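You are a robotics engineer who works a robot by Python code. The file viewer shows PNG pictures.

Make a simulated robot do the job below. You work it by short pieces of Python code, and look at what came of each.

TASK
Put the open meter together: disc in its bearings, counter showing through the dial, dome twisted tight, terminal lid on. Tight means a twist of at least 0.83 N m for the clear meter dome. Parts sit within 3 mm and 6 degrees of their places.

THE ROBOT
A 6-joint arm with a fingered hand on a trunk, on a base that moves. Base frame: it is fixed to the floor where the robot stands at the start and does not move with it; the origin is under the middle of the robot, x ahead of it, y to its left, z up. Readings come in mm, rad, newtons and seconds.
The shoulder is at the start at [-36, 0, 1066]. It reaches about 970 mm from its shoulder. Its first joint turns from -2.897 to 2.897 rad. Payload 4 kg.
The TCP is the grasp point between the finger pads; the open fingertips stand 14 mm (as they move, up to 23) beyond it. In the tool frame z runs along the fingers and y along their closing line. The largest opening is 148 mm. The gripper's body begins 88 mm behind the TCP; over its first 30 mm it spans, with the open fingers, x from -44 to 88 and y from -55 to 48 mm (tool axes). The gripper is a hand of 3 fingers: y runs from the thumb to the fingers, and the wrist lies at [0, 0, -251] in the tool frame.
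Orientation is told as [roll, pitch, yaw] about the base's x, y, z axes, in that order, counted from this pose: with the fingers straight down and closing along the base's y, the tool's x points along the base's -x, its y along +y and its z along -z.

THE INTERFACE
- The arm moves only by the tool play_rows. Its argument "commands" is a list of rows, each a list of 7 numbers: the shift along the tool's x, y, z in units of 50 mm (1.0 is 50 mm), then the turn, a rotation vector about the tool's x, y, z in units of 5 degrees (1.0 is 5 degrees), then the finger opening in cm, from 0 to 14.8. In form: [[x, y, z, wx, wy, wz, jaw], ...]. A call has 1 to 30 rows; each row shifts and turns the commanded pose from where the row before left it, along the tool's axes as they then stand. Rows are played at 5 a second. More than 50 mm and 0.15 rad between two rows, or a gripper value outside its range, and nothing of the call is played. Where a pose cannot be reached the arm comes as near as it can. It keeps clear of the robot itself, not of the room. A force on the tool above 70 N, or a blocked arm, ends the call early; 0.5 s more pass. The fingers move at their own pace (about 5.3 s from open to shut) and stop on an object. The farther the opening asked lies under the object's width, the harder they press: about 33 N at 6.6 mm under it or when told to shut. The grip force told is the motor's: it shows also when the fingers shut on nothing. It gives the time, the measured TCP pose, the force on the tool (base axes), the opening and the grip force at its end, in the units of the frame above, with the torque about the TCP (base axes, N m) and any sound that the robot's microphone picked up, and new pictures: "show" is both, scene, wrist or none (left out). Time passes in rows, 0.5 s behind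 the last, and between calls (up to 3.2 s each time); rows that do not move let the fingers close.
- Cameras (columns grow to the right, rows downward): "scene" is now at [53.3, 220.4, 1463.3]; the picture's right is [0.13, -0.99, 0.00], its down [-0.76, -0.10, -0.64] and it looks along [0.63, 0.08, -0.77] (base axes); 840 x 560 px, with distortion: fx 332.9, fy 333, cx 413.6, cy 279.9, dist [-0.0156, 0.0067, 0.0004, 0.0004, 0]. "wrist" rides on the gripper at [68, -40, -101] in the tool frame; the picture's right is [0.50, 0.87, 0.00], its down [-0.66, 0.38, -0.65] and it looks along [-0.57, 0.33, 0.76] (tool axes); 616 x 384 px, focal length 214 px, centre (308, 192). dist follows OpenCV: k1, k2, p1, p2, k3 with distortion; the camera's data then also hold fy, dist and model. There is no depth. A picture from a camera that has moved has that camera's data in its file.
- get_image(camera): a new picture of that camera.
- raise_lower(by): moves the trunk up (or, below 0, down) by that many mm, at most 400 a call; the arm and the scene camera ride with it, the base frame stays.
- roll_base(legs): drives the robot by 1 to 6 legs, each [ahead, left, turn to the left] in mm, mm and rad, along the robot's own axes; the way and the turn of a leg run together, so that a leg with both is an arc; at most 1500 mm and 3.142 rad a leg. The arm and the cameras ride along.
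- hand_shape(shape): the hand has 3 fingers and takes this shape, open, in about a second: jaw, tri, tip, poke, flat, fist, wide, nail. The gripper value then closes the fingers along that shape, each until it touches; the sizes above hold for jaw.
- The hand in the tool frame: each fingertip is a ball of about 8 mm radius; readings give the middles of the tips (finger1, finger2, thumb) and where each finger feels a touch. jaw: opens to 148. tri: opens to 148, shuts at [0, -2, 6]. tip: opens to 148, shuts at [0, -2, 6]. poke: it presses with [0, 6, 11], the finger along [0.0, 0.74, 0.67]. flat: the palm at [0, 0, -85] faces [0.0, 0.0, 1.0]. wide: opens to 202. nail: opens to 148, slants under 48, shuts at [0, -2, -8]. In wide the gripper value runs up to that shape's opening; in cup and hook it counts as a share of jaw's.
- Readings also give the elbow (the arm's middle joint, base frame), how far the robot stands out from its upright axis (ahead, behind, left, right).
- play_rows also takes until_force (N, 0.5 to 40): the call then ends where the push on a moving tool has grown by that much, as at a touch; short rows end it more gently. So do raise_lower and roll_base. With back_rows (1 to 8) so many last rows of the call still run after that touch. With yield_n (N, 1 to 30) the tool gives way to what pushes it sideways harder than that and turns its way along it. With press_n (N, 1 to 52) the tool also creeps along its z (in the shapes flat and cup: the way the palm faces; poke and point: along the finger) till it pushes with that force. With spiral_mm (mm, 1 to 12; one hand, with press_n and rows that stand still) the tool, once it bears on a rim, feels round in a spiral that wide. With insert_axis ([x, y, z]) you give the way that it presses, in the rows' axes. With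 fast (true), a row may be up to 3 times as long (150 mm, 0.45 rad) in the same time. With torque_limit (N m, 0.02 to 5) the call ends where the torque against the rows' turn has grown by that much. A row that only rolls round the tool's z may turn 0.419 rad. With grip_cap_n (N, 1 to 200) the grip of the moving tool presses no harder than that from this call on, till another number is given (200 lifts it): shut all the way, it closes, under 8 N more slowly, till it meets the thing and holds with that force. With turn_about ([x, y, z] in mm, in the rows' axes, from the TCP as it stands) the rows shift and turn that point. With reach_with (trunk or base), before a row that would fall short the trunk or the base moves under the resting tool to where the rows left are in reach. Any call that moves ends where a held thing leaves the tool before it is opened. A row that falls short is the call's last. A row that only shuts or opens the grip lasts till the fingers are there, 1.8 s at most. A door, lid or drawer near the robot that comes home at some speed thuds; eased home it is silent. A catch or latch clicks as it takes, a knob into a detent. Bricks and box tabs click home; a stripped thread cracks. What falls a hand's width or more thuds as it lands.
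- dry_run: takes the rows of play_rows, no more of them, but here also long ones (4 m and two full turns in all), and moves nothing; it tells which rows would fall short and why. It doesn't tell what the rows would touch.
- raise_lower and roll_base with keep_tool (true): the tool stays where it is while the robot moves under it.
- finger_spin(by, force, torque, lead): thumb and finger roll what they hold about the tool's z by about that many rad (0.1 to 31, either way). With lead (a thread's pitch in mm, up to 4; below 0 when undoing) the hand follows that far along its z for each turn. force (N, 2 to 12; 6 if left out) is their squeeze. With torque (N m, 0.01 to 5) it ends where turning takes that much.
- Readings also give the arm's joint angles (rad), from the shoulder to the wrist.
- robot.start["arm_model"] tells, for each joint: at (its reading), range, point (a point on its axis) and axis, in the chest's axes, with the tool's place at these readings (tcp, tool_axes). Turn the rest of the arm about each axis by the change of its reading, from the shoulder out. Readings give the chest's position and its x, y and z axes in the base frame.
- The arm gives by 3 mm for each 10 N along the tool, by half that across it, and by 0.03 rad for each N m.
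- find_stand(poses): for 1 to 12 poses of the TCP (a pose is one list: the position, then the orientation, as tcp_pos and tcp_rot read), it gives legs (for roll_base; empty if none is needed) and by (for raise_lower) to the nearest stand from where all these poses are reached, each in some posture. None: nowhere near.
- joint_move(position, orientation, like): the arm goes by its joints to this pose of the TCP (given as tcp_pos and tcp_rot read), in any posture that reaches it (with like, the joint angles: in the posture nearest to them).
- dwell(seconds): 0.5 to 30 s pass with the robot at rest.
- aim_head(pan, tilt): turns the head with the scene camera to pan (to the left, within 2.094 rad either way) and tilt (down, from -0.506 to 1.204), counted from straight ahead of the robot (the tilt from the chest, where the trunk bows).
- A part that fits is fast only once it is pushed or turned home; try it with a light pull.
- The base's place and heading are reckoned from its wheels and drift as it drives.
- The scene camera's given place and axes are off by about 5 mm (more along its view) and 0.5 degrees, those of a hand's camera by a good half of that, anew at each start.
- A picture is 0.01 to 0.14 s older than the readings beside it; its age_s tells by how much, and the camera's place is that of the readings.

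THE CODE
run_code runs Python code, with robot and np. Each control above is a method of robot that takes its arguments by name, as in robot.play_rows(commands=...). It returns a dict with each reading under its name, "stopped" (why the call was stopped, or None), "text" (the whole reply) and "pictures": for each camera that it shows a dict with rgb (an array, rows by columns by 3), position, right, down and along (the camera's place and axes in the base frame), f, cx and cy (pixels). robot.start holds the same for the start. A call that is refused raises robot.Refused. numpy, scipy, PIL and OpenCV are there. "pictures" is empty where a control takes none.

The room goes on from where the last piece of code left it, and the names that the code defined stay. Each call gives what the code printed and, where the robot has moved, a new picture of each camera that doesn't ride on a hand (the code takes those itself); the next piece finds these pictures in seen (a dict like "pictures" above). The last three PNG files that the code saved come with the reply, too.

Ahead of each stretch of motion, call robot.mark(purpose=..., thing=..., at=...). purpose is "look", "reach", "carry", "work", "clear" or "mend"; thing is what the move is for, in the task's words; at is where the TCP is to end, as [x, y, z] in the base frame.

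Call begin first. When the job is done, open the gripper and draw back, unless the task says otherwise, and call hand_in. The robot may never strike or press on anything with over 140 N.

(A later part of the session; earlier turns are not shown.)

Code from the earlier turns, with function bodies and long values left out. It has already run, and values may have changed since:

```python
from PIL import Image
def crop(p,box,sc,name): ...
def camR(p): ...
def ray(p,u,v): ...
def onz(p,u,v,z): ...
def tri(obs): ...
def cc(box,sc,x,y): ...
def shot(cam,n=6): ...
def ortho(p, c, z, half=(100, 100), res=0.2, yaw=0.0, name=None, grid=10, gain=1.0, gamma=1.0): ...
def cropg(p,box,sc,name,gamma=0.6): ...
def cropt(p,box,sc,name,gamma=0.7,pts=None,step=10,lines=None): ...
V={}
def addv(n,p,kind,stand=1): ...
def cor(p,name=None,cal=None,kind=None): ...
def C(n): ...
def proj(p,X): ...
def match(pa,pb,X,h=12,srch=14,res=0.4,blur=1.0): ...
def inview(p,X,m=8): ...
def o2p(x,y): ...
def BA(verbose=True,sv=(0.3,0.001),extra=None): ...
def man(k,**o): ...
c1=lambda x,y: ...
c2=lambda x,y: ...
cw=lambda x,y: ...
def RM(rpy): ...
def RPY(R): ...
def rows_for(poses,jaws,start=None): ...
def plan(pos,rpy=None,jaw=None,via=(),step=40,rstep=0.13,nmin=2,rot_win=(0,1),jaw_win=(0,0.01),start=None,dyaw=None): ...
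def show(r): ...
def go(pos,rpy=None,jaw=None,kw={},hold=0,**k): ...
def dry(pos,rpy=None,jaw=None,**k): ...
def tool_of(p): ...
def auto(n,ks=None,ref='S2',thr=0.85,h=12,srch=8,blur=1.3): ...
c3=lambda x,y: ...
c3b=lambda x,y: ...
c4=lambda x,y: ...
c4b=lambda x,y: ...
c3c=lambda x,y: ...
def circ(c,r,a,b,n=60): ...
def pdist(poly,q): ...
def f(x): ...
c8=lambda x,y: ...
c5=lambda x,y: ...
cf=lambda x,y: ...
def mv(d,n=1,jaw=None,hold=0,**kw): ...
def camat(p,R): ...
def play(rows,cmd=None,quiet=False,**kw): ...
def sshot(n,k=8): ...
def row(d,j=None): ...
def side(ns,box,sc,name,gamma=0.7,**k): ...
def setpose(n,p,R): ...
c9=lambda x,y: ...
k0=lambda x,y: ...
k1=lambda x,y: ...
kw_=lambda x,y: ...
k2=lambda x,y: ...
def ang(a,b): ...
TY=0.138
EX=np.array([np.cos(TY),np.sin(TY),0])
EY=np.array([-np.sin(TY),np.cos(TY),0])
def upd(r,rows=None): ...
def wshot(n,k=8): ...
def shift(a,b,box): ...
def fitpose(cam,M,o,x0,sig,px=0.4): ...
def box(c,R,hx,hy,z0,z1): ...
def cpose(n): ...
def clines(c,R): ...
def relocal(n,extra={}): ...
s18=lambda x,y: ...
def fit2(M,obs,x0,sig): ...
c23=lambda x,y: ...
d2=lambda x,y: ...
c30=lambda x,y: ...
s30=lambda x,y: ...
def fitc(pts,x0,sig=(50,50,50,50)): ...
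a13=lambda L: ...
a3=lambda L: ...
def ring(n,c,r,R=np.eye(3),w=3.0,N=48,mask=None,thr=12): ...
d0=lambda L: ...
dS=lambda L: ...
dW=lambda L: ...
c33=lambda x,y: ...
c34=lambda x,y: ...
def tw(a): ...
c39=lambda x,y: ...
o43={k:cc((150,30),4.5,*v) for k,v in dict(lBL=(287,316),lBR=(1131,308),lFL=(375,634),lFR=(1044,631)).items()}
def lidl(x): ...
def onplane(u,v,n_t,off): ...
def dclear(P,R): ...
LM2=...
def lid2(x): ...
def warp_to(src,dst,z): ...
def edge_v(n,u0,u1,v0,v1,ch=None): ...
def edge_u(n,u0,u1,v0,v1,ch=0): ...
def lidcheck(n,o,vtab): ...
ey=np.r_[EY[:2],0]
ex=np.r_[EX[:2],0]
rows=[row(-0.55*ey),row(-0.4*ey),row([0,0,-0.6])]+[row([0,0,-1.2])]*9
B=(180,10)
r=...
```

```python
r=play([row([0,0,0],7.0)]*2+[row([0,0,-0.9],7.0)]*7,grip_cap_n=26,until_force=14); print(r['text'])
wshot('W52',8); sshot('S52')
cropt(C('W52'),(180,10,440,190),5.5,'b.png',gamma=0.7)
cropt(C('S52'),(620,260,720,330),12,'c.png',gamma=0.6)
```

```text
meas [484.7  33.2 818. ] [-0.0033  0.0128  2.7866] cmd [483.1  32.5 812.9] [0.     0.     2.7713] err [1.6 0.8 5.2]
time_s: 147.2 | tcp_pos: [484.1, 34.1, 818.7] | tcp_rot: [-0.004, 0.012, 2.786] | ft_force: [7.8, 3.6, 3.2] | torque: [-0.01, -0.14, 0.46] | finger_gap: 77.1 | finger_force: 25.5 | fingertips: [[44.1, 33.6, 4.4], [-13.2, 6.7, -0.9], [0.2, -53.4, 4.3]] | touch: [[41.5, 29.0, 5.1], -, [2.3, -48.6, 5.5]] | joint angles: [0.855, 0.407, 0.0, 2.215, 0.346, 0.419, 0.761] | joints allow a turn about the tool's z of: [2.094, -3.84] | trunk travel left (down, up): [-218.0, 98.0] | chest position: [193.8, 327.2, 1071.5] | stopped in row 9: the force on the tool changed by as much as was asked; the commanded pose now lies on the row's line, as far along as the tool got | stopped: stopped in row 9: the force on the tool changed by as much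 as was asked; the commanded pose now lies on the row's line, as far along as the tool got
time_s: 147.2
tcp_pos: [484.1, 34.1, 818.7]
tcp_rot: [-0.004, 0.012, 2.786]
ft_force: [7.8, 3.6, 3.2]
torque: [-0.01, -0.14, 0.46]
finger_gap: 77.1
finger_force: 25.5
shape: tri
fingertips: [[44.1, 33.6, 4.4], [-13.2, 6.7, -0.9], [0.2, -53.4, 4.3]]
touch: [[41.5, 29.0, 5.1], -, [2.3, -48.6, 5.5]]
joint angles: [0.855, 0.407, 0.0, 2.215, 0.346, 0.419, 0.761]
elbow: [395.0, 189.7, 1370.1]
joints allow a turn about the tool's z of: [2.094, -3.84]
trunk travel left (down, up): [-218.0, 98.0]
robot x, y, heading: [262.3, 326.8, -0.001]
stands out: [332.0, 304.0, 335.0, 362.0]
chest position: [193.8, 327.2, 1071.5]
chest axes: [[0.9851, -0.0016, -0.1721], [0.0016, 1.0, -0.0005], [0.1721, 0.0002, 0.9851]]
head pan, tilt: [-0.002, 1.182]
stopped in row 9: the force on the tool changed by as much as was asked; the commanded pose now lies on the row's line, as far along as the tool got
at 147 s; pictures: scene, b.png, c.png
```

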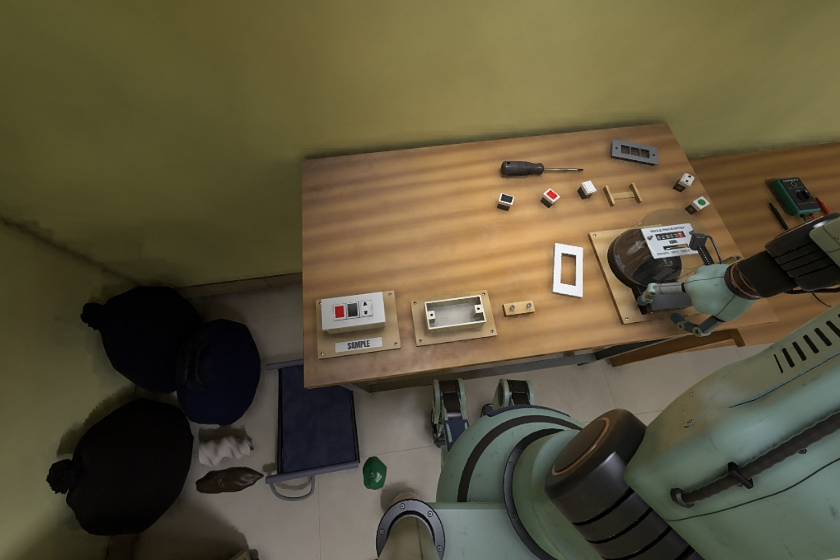

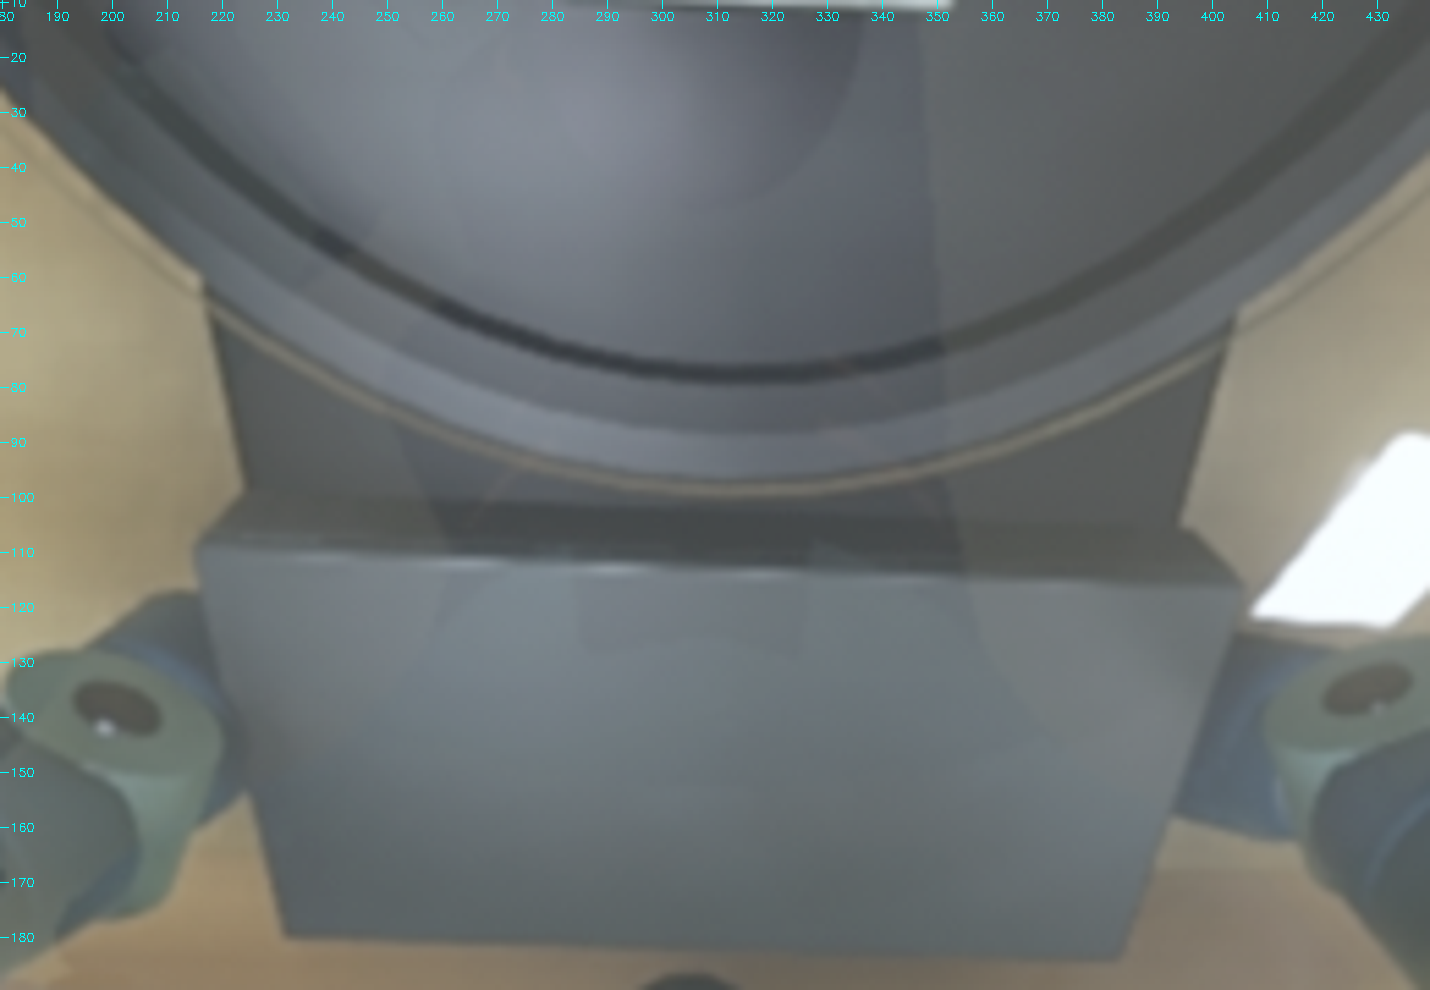

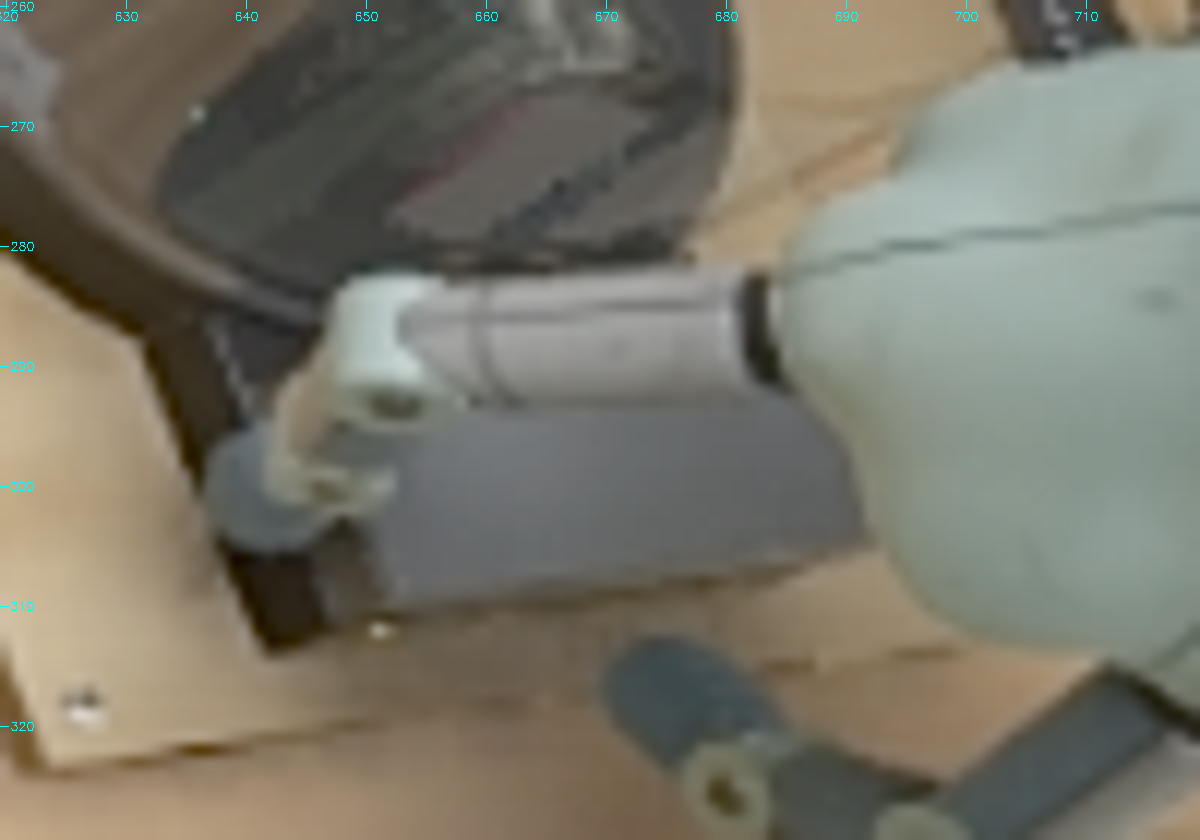

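```python
r=play([row([0,0,0],8.2)]*3,grip_cap_n=8)
r=play([row([0,0,0.8],8.2)]*5+[row([0,0,0],8.2)]*2,until_force=float(max(r['mean force'][2],0)+3.0)); print(r['text'])
wshot('W53',8); sshot('S53')
cropt(C('W53'),(180,10,440,190),5.5,'b.png',gamma=0.7)
cropt(C('S53'),(620,260,720,330),12,'c.png',gamma=0.6)
```

```text
meas [486.4  34.8 819. ] [-0.0047  0.0132  2.8076] cmd [484.7  33.2 818. ] [-0.0033  0.0128  2.7866] err [1.7 1.6 0.9]
time_s: 149.7 | tcp_pos: [486.3, 34.9, 819.2] | tcp_rot: [-0.004, 0.014, 2.807] | ft_force: [0.1, 0.3, 0.7] | mean force: [-0.28, 0.09, -0.04] | torque: [-0.03, -0.03, 0.01] | finger_gap: 81.3 | finger_force: 0.0 | fingertips: [[44.9, 36.1, 4.7], [-15.2, 8.1, -0.4], [0.3, -55.2, 5.0]] | touch: [[42.9, 30.1, 5.1], -, [3.7, -47.8, 6.1]] | joint angles: [0.85, 0.407, 0.0, 2.213, 0.346, 0.421, 0.744] | joints allow a turn about the tool's z of: [2.094, -3.84] | trunk travel left (down, up): [-218.0, 98.0] | chest position: [193.0, 326.9, 1070.4] | stopped: None
meas [483.3  33.5 820.7] [0.0028 0.0003 2.7695] cmd [485.6  34.  822.5] [-0.0047  0.0132  2.8076] err [-2.3 -0.5 -1.8]
time_s: 151.3 | tcp_pos: [482.9, 33.9, 821.1] | tcp_rot: [0.003, 0.0, 2.77] | ft_force: [1.2, 1.5, -0.9] | mean force: [0.47, 0.57, -0.84] | torque: [0.01, 0.01, 0.01] | finger_gap: 80.0 | finger_force: 0.0 | fingertips: [[43.8, 35.0, 5.8], [-15.2, 8.1, -0.4], [0.3, -55.2, 5.0]] | touch: [[41.4, 30.2, 5.2], -, [3.0, -50.3, 5.0]] | joint angles: [0.852, 0.401, 0.0, 2.211, 0.311, 0.431, 0.813] | joints allow a turn about the tool's z of: [2.094, -3.84] | trunk travel left (down, up): [-218.0, 98.0] | chest position: [193.1, 326.9, 1070.4] | stopped: None
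time_s: 151.3
tcp_pos: [482.9, 33.9, 821.1]
tcp_rot: [0.003, 0.0, 2.77]
ft_force: [1.2, 1.5, -0.9]
mean force: [0.47, 0.57, -0.84]
torque: [0.01, 0.01, 0.01]
finger_gap: 80.0
finger_force: 0.0
shape: tri
fingertips: [[43.8, 35.0, 5.8], [-15.2, 8.1, -0.4], [0.3, -55.2, 5.0]]
touch: [[41.4, 30.2, 5.2], -, [3.0, -50.3, 5.0]]
joint angles: [0.852, 0.401, 0.0, 2.211, 0.311, 0.431, 0.813]
elbow: [396.4, 191.0, 1371.3]
joints allow a turn about the tool's z of: [2.094, -3.84]
trunk travel left (down, up): [-218.0, 98.0]
robot x, y, heading: [262.2, 326.8, -0.001]
stands out: [332.0, 304.0, 335.0, 364.0]
chest position: [193.1, 326.9, 1070.4]
chest axes: [[0.9852, -0.0017, -0.1717], [0.0017, 1.0, 0.0], [0.1717, -0.0003, 0.9852]]
head pan, tilt: [-0.002, 1.182]
at 151 s; pictures: scene, b.png, c.png
```

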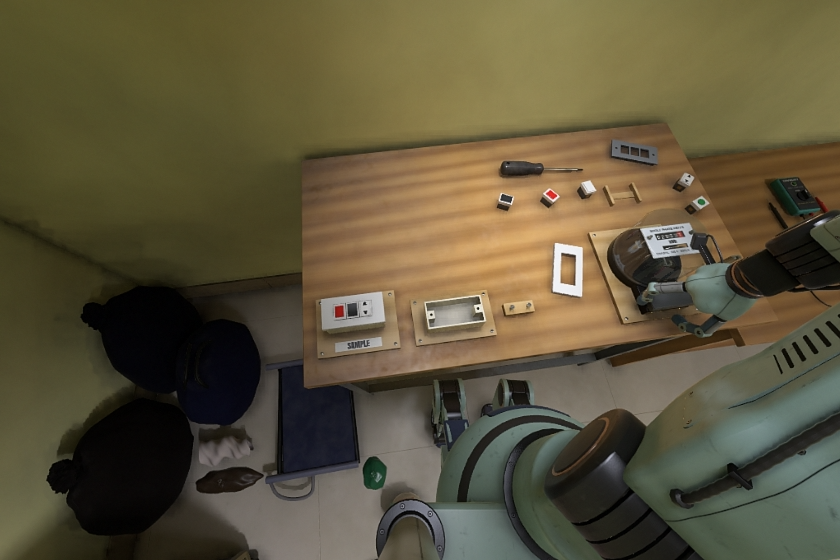

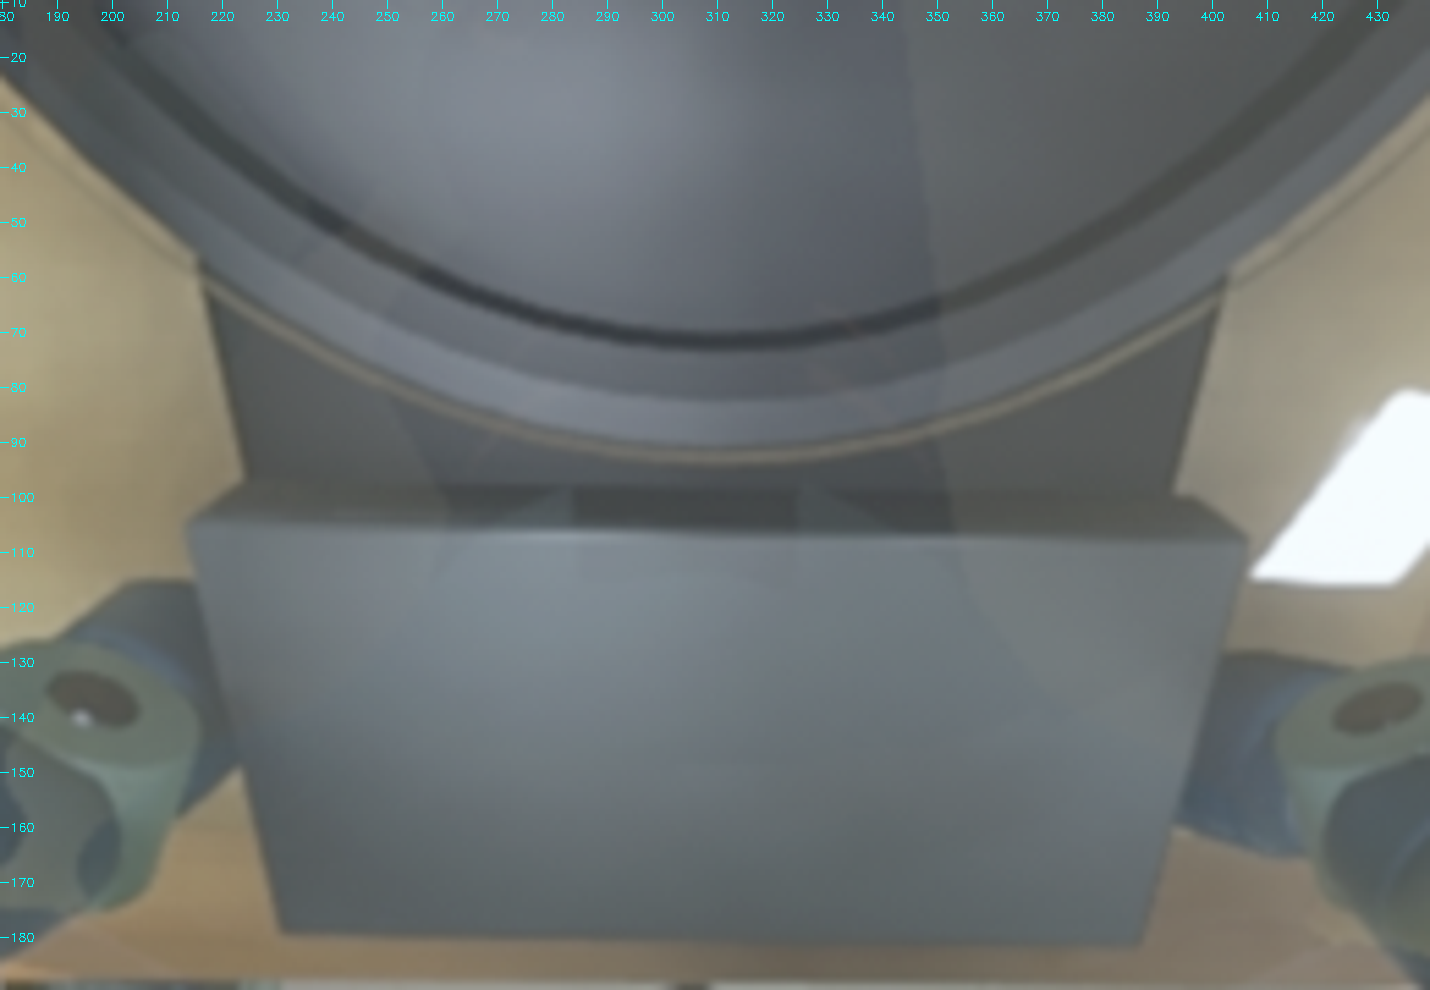

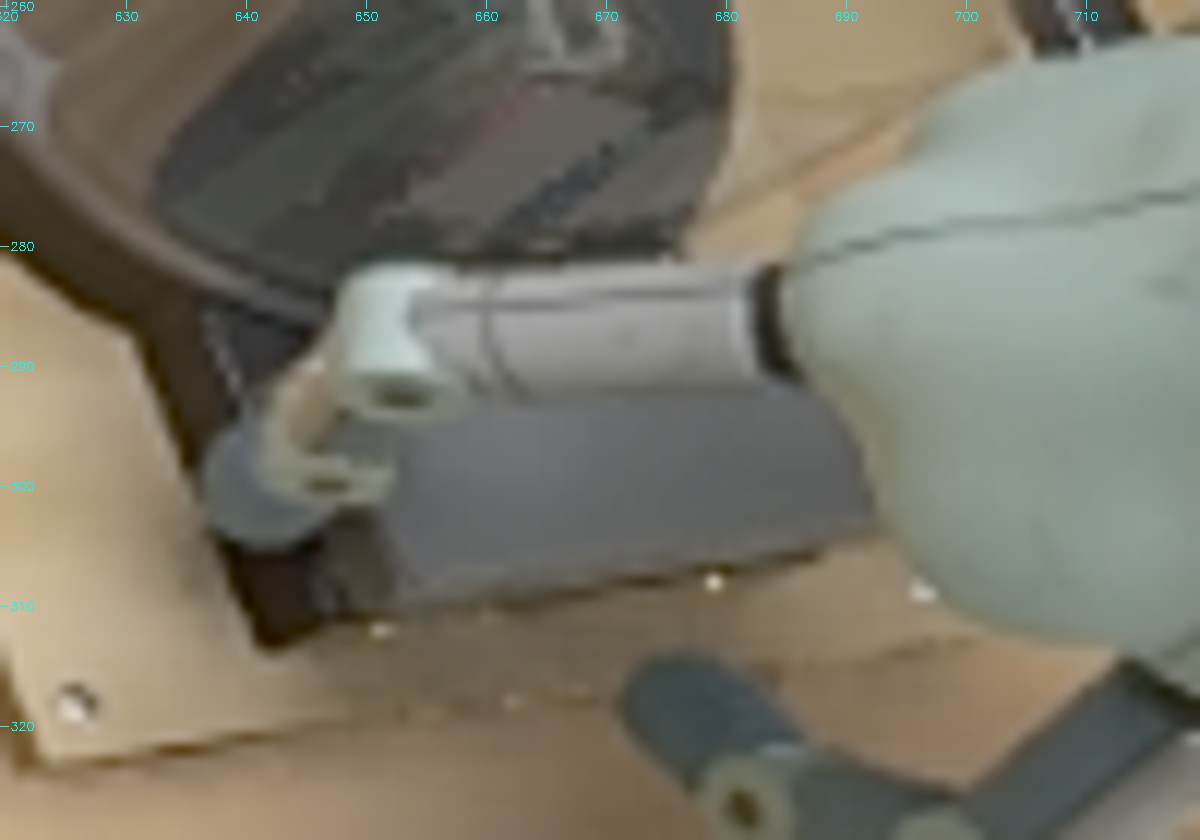

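```python
for n,o in (('W52',dict(lBL=(191,546),lBR=(1246,586),lFL=(285,936),lFR=(1122,962),bBL=(244,490),bBR=(1192,528))),('W53',dict(lBL=(183,523),lBR=(1248,540),lFL=(280,932),lFR=(1141,945),bBL=(244,480),bBR=(1196,496)))):
    x53=fitpose(C(n),LM2,{k:cc(B,5.5,*v) for k,v in o.items()},[507,34,821,0,0,TY],[5,5,3,.2,.2,.2]); print(tool_of(V[n])[0])
x43b=fitpose(C('W43'),LM2,o43,[742,669,792.4,0,0,0.548],[5,5,3,.2,.2,.2])
Image.fromarray(V['W53']['rgb'].astype(np.uint8)).resize((1232,768)).save('c.png')
print(list(V))
```

```text
[506.52  34.57 822.28] [-0.0087 -0.0059  0.1322] res [ 0.1 -0.2 -0.  -0.2  0.3  0.2 -0.6  0.2 -0.2  0.1  0.4 -0. ]
[484.71757096  33.22614969 818.03677797]
[509.21  35.41 826.2 ] [-0.0222  0.0753  0.1409] res [ 0.3 -0.3  0.3 -0.4  0.7  0.2 -0.7  0.6 -0.5  0.1 -0.1 -0.1]
[484.80503217  33.8606238  821.89568516]
[740.86 666.54 793.23] [ 0.0018 -0.0008  0.5529] res [-0.2 -0.3 -0.2  0.2  0.4  0.2  0.1 -0.1]
['S0', 'S1', 'W0', 'S2', 'W2', 'W3', 'S3', 'W4', 'S4', 'W5', 'W6', 'W7', 'S7', 'W8', 'S8', 'W9', 'S9', 'W10', 'S10', 'W11', 'S11', 'W12', 'S12', 'W13', 'S13', 'W14', 'S14', 'W15', 'W16', 'W17', 'W18', 'S18', 'W19', 'S19', 'W20', 'S20', 'W21', 'S21', 'W22', 'S22', 'W23', 'S23', 'W24', 'W25', 'W26', 'S26', 'W27', 'S27', 'W28', 'S28', 'W29', 'S29', 'W30', 'S30', 'W31', 'S31', 'W32', 'W33', 'S33', 'W34', 'S34', 'W35', 'S35', 'W36', 'S36', 'W37', 'S37', 'W38', 'S38', 'W39', 'S39', 'W40', 'W41', 'W42', 'W43', 'W44', 'W45', 'S45', 'W46', 'S46', 'W47', 'S47', 'W48', 'S48', 'W49', 'S49', 'W50', 'S50', 'W51', 'S51', 'W52', 'S52', 'W53', 'S53']
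at 151 s; pictures: c.png
```

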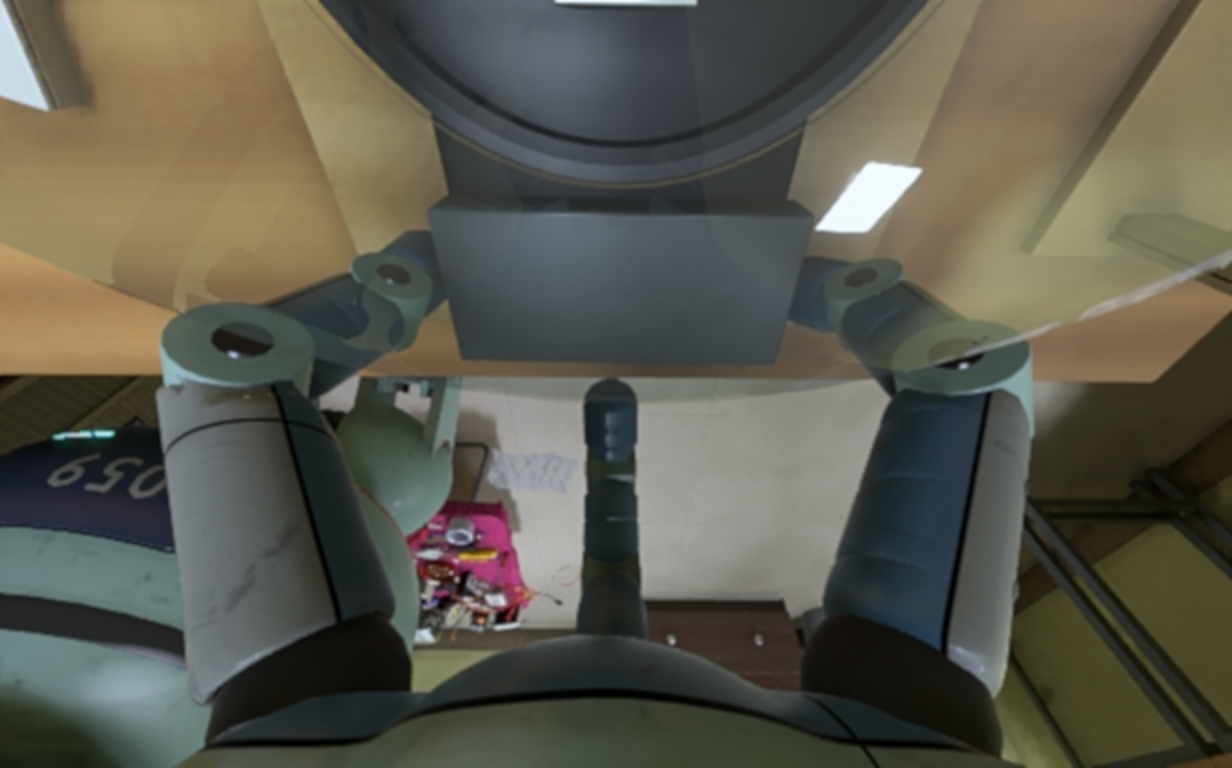

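```python
robot.mark(purpose='mend',thing='terminal lid',at=[483,33,819])
r=play([row([0,0,0.6],7.7),row([0,0,1.6],7.7),row([0,0,2],7.7),row([0,0,1.6],7.7),row([0,0,0.7],7.7)],grip_cap_n=6,until_force=5)
wshot('W54',8); sshot('S54')
cropt(C('W54'),(180,10,440,190),5.5,'b.png',gamma=0.7)
cropt(C('S54'),(620,260,720,330),12,'c.png',gamma=0.6)
```

```text
meas [482.2  32.6 827.4] [0.001  0.0008 2.7663] cmd [484.8  33.9 828.4] [0.0028 0.0003 2.7695] err [-2.7 -1.3 -1. ]
time_s: 152.6 | tcp_pos: [481.1, 32.9, 827.4] | tcp_rot: [0.001, 0.001, 2.765] | ft_force: [2.5, 1.2, -2.7] | torque: [-0.02, 0.04, -0.07] | finger_gap: 78.4 | finger_force: 5.8 | fingertips: [[43.8, 33.0, 6.2], [-18.3, 10.1, 4.1], [-0.6, -55.4, 5.9]] | touch: [[40.8, 28.0, 6.0], -, [3.6, -50.0, 5.1]] | joint angles: [0.857, 0.386, 0.0, 2.211, 0.302, 0.445, 0.82] | joints allow a turn about the tool's z of: [2.094, -3.84] | trunk travel left (down, up): [-218.0, 98.0] | chest position: [193.3, 326.9, 1070.4] | stopped: None
at 153 s; pictures: scene, b.png, c.png
```

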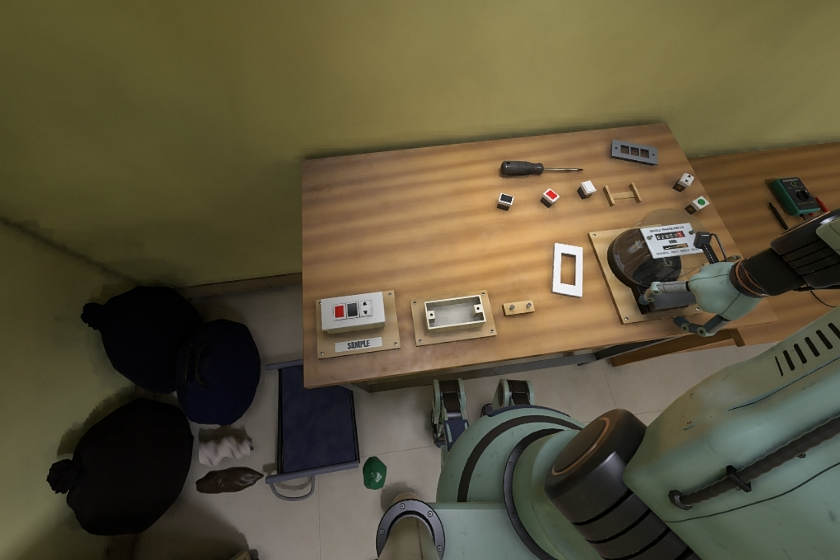

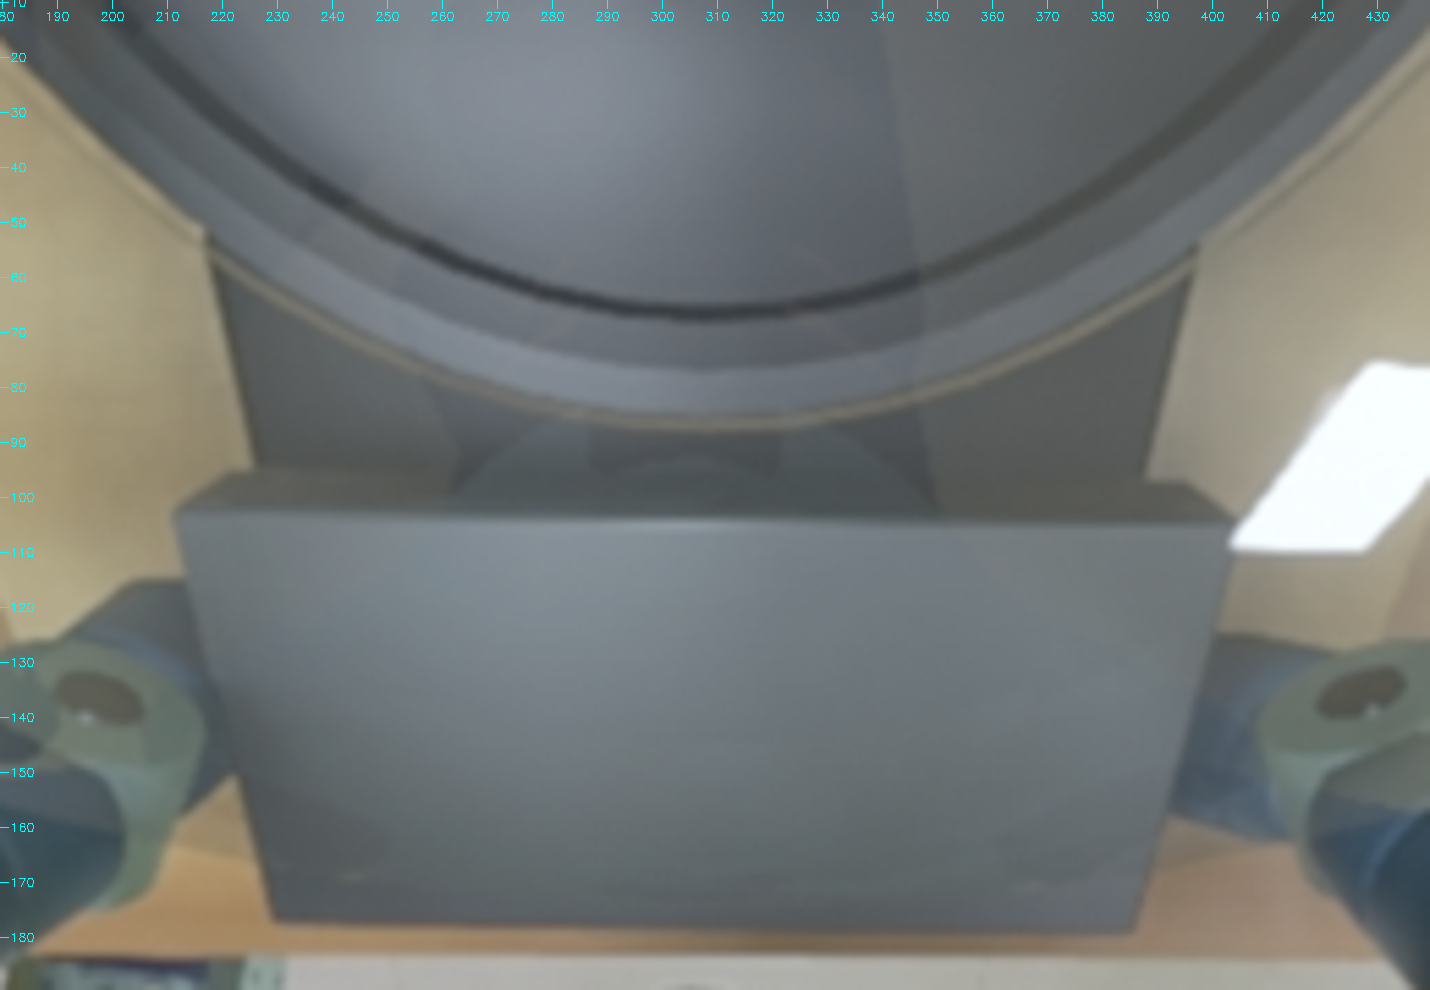

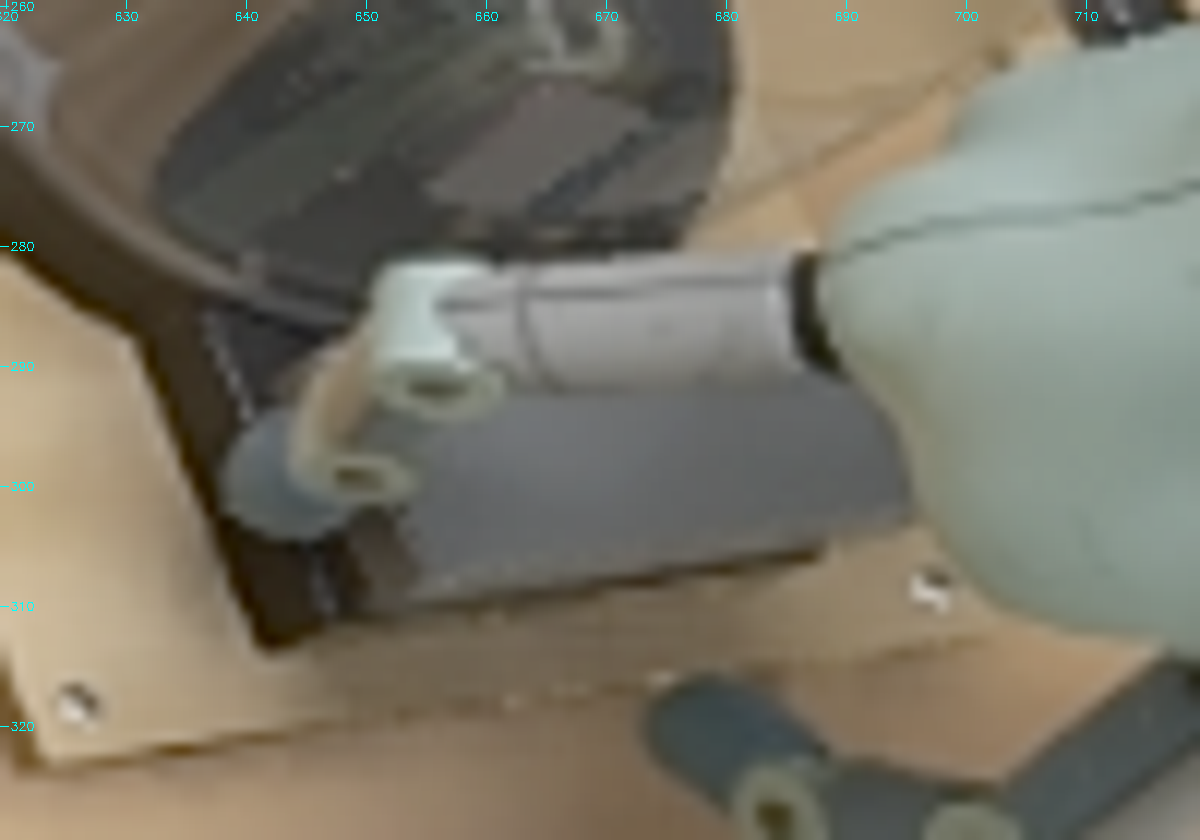

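```python
rows=[row(0.2*ex+[0,0,-1]),row(0.2*ex+[0,0,-1.6]),row(0.2*ex+[0,0,-1.6]),row(0.3*ex+[0,0,-1.6]),row(0.3*ex+[0,0,-1.6]),row([0,0,-1.4]),row([0,0,-1]),row([0,0,-0.6])]
r=play(rows,until_force=10); print(r['text'])
wshot('W55',8); sshot('S55')
cropt(C('W55'),(180,10,440,190),5.5,'b.png',gamma=0.7)
cropt(C('S55'),(620,260,720,330),12,'c.png',gamma=0.6)
```

```text
meas [484.3  33.2 817.7] [-0.0025  0.0018  2.7692] cmd [485.3  33.7 817.7] [0.0028 0.0003 2.7695] err [-1.  -0.5 -0.1]
time_s: 154.4 | tcp_pos: [484.5, 33.0, 817.5] | tcp_rot: [-0.002, 0.002, 2.769] | ft_force: [0.1, 0.4, 4.3] | torque: [0.13, -0.1, 0.11] | finger_gap: 77.8 | finger_force: 5.2 | fingertips: [[42.7, 34.1, 6.1], [-18.3, 10.1, 4.1], [-0.6, -53.9, 5.2]] | touch: [[40.4, 29.6, 6.4], -, [3.7, -49.7, 5.9]] | joint angles: [0.85, 0.412, 0.0, 2.208, 0.325, 0.428, 0.799] | joints allow a turn about the tool's z of: [2.094, -3.84] | trunk travel left (down, up): [-218.0, 98.0] | chest position: [192.8, 327.1, 1070.4] | stopped: None
time_s: 154.4
tcp_pos: [484.5, 33.0, 817.5]
tcp_rot: [-0.002, 0.002, 2.769]
ft_force: [0.1, 0.4, 4.3]
torque: [0.13, -0.1, 0.11]
finger_gap: 77.8
finger_force: 5.2
shape: tri
fingertips: [[42.7, 34.1, 6.1], [-18.3, 10.1, 4.1], [-0.6, -53.9, 5.2]]
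touch: [[40.4, 29.6, 6.4], -, [3.7, -49.7, 5.9]]
joint angles: [0.85, 0.412, 0.0, 2.208, 0.325, 0.428, 0.799]
elbow: [397.7, 188.5, 1368.9]
joints allow a turn about the tool's z of: [2.094, -3.84]
trunk travel left (down, up): [-218.0, 98.0]
robot x, y, heading: [262.2, 326.8, -0.001]
stands out: [333.0, 304.0, 335.0, 363.0]
chest position: [192.8, 327.1, 1070.4]
chest axes: [[0.9852, -0.0017, -0.1714], [0.0017, 1.0, -0.0002], [0.1714, -0.0001, 0.9852]]
head pan, tilt: [-0.002, 1.182]
at 154 s; pictures: scene, b.png, c.png
```

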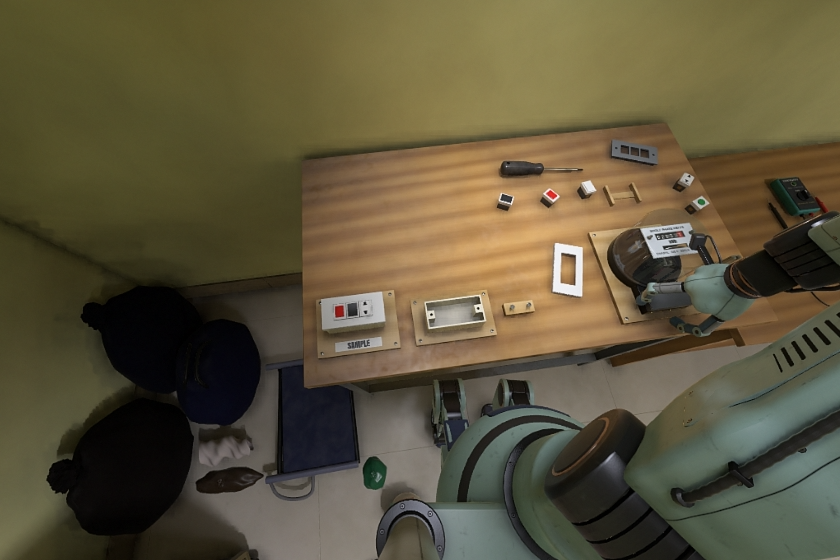

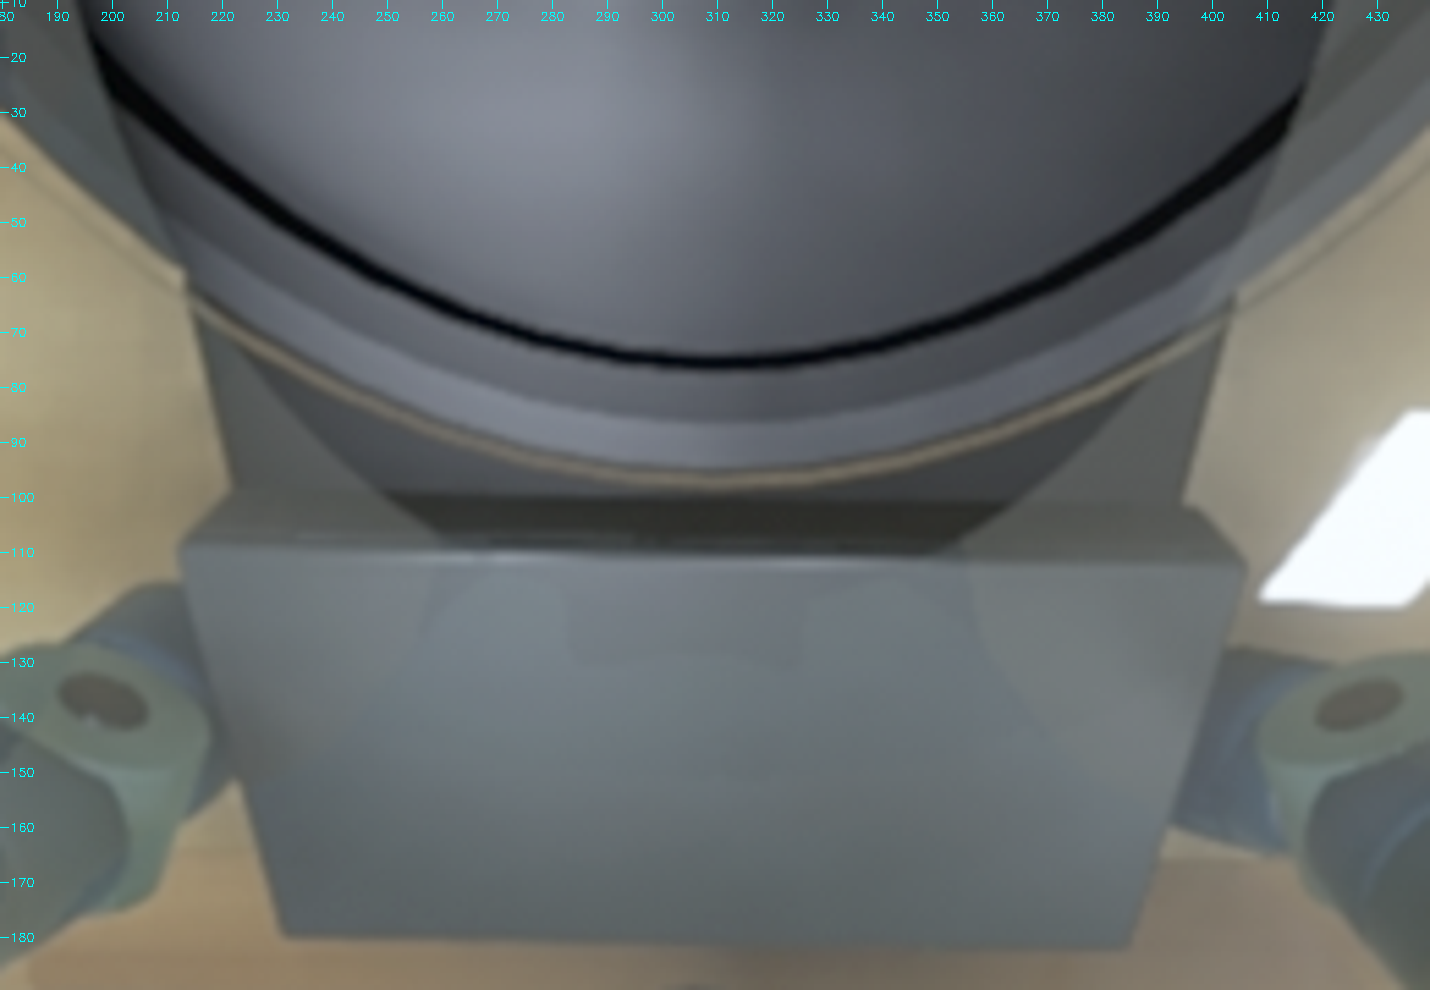

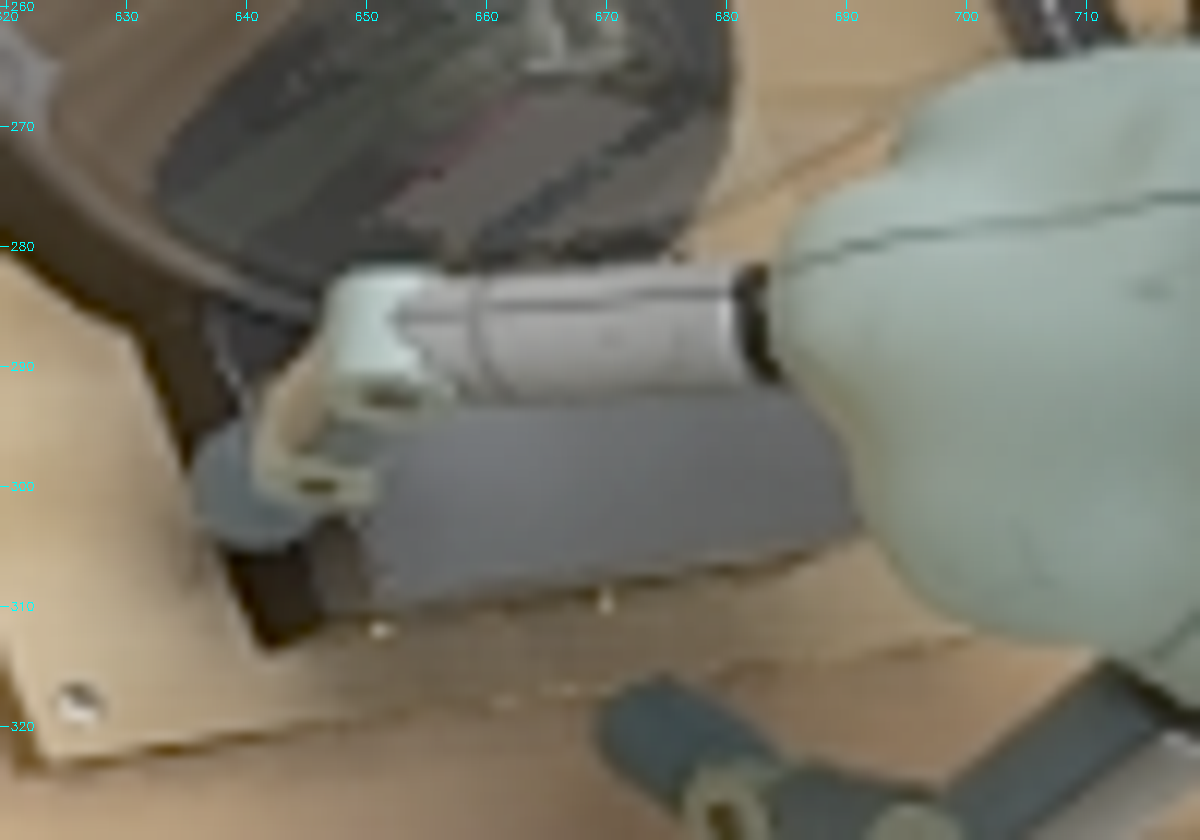

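```python
robot.mark(purpose='work',thing='terminal lid',at=[486,32,835])
r=play([row([0,0,0],10.8)],grip_cap_n=30)
e_t=np.array([0.866,-0.5]); l_t=np.array([0.5,0.866])
ft=np.array(r['fingertips']); print((ft[:,:2]@e_t).round(1),(ft[:,:2]@l_t).round(1),r.get('touch'))
if ft[0,:2]@l_t>53 and ft[2,:2]@l_t<-51:
    rows=[row([0,0,3],10.8),row([0.3,-0.3,7],10.8),row([0.4,-0.4,7],10.8),row([0.3,-0.3,5],10.2),row([0,0,2],7.0),row([0,0,0],6.6)]
    r=play(rows)
    ft=np.array(r['fingertips']); print((ft[:,:2]@e_t).round(1),(ft[:,:2]@l_t).round(1))
wshot('W56',8); sshot('S56')
cropt(C('W56'),(180,10,440,190),5.5,'b.png',gamma=0.7)
cropt(C('S56'),(620,260,720,330),12,'c.png',gamma=0.6)
```

```text
meas [484.4  33.3 817.7] [-0.0025  0.0018  2.7692] cmd [485.1  33.6 817.7] [0.0028 0.0003 2.7695] err [-0.7 -0.3 -0. ]
time_s: 156.2 | tcp_pos: [484.6, 33.1, 817.5] | tcp_rot: [-0.002, 0.002, 2.769] | ft_force: [0.3, -0.3, -0.2] | mean force: [-0.14, -0.02, 0.6] | torque: [-0.01, 0.0, 0.01] | finger_gap: 109.2 | finger_force: 0.0 | fingertips: [[54.1, 32.1, 6.1], [-53.4, 30.8, 6.3], [0.0, -61.9, 6.2]] | joint angles: [0.85, 0.41, 0.0, 2.21, 0.326, 0.426, 0.799] | joints allow a turn about the tool's z of: [2.094, -3.84] | trunk travel left (down, up): [-218.0, 98.0] | chest position: [193.0, 326.9, 1070.4] | stopped: None
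[ 30.8 -61.6  31. ] [ 54.8  -0.  -53.6] None
meas [484.9  32.9 841.7] [ 0.0035 -0.0015  2.7691] cmd [485.9  32.5 841.7] [0.0028 0.0003 2.7695] err [-1.   0.4  0. ]
time_s: 158.5 | tcp_pos: [484.5, 32.3, 842.5] | tcp_rot: [0.004, -0.001, 2.769] | ft_force: [-0.3, 0.1, 0.1] | torque: [0.01, 0.01, -0.01] | finger_gap: 64.2 | finger_force: 0.0 | fingertips: [[34.2, 20.0, 4.6], [-32.9, 18.9, 5.9], [0.0, -39.7, 6.2]] | joint angles: [0.855, 0.354, 0.0, 2.203, 0.272, 0.487, 0.852] | joints allow a turn about the tool's z of: [2.094, -3.84] | trunk travel left (down, up): [-218.0, 98.0] | chest position: [193.1, 326.8, 1070.4] | stopped: None
[ 19.6 -37.9  19.8] [ 34.4  -0.1 -34.4]
at 158 s; pictures: scene, b.png, c.png
```

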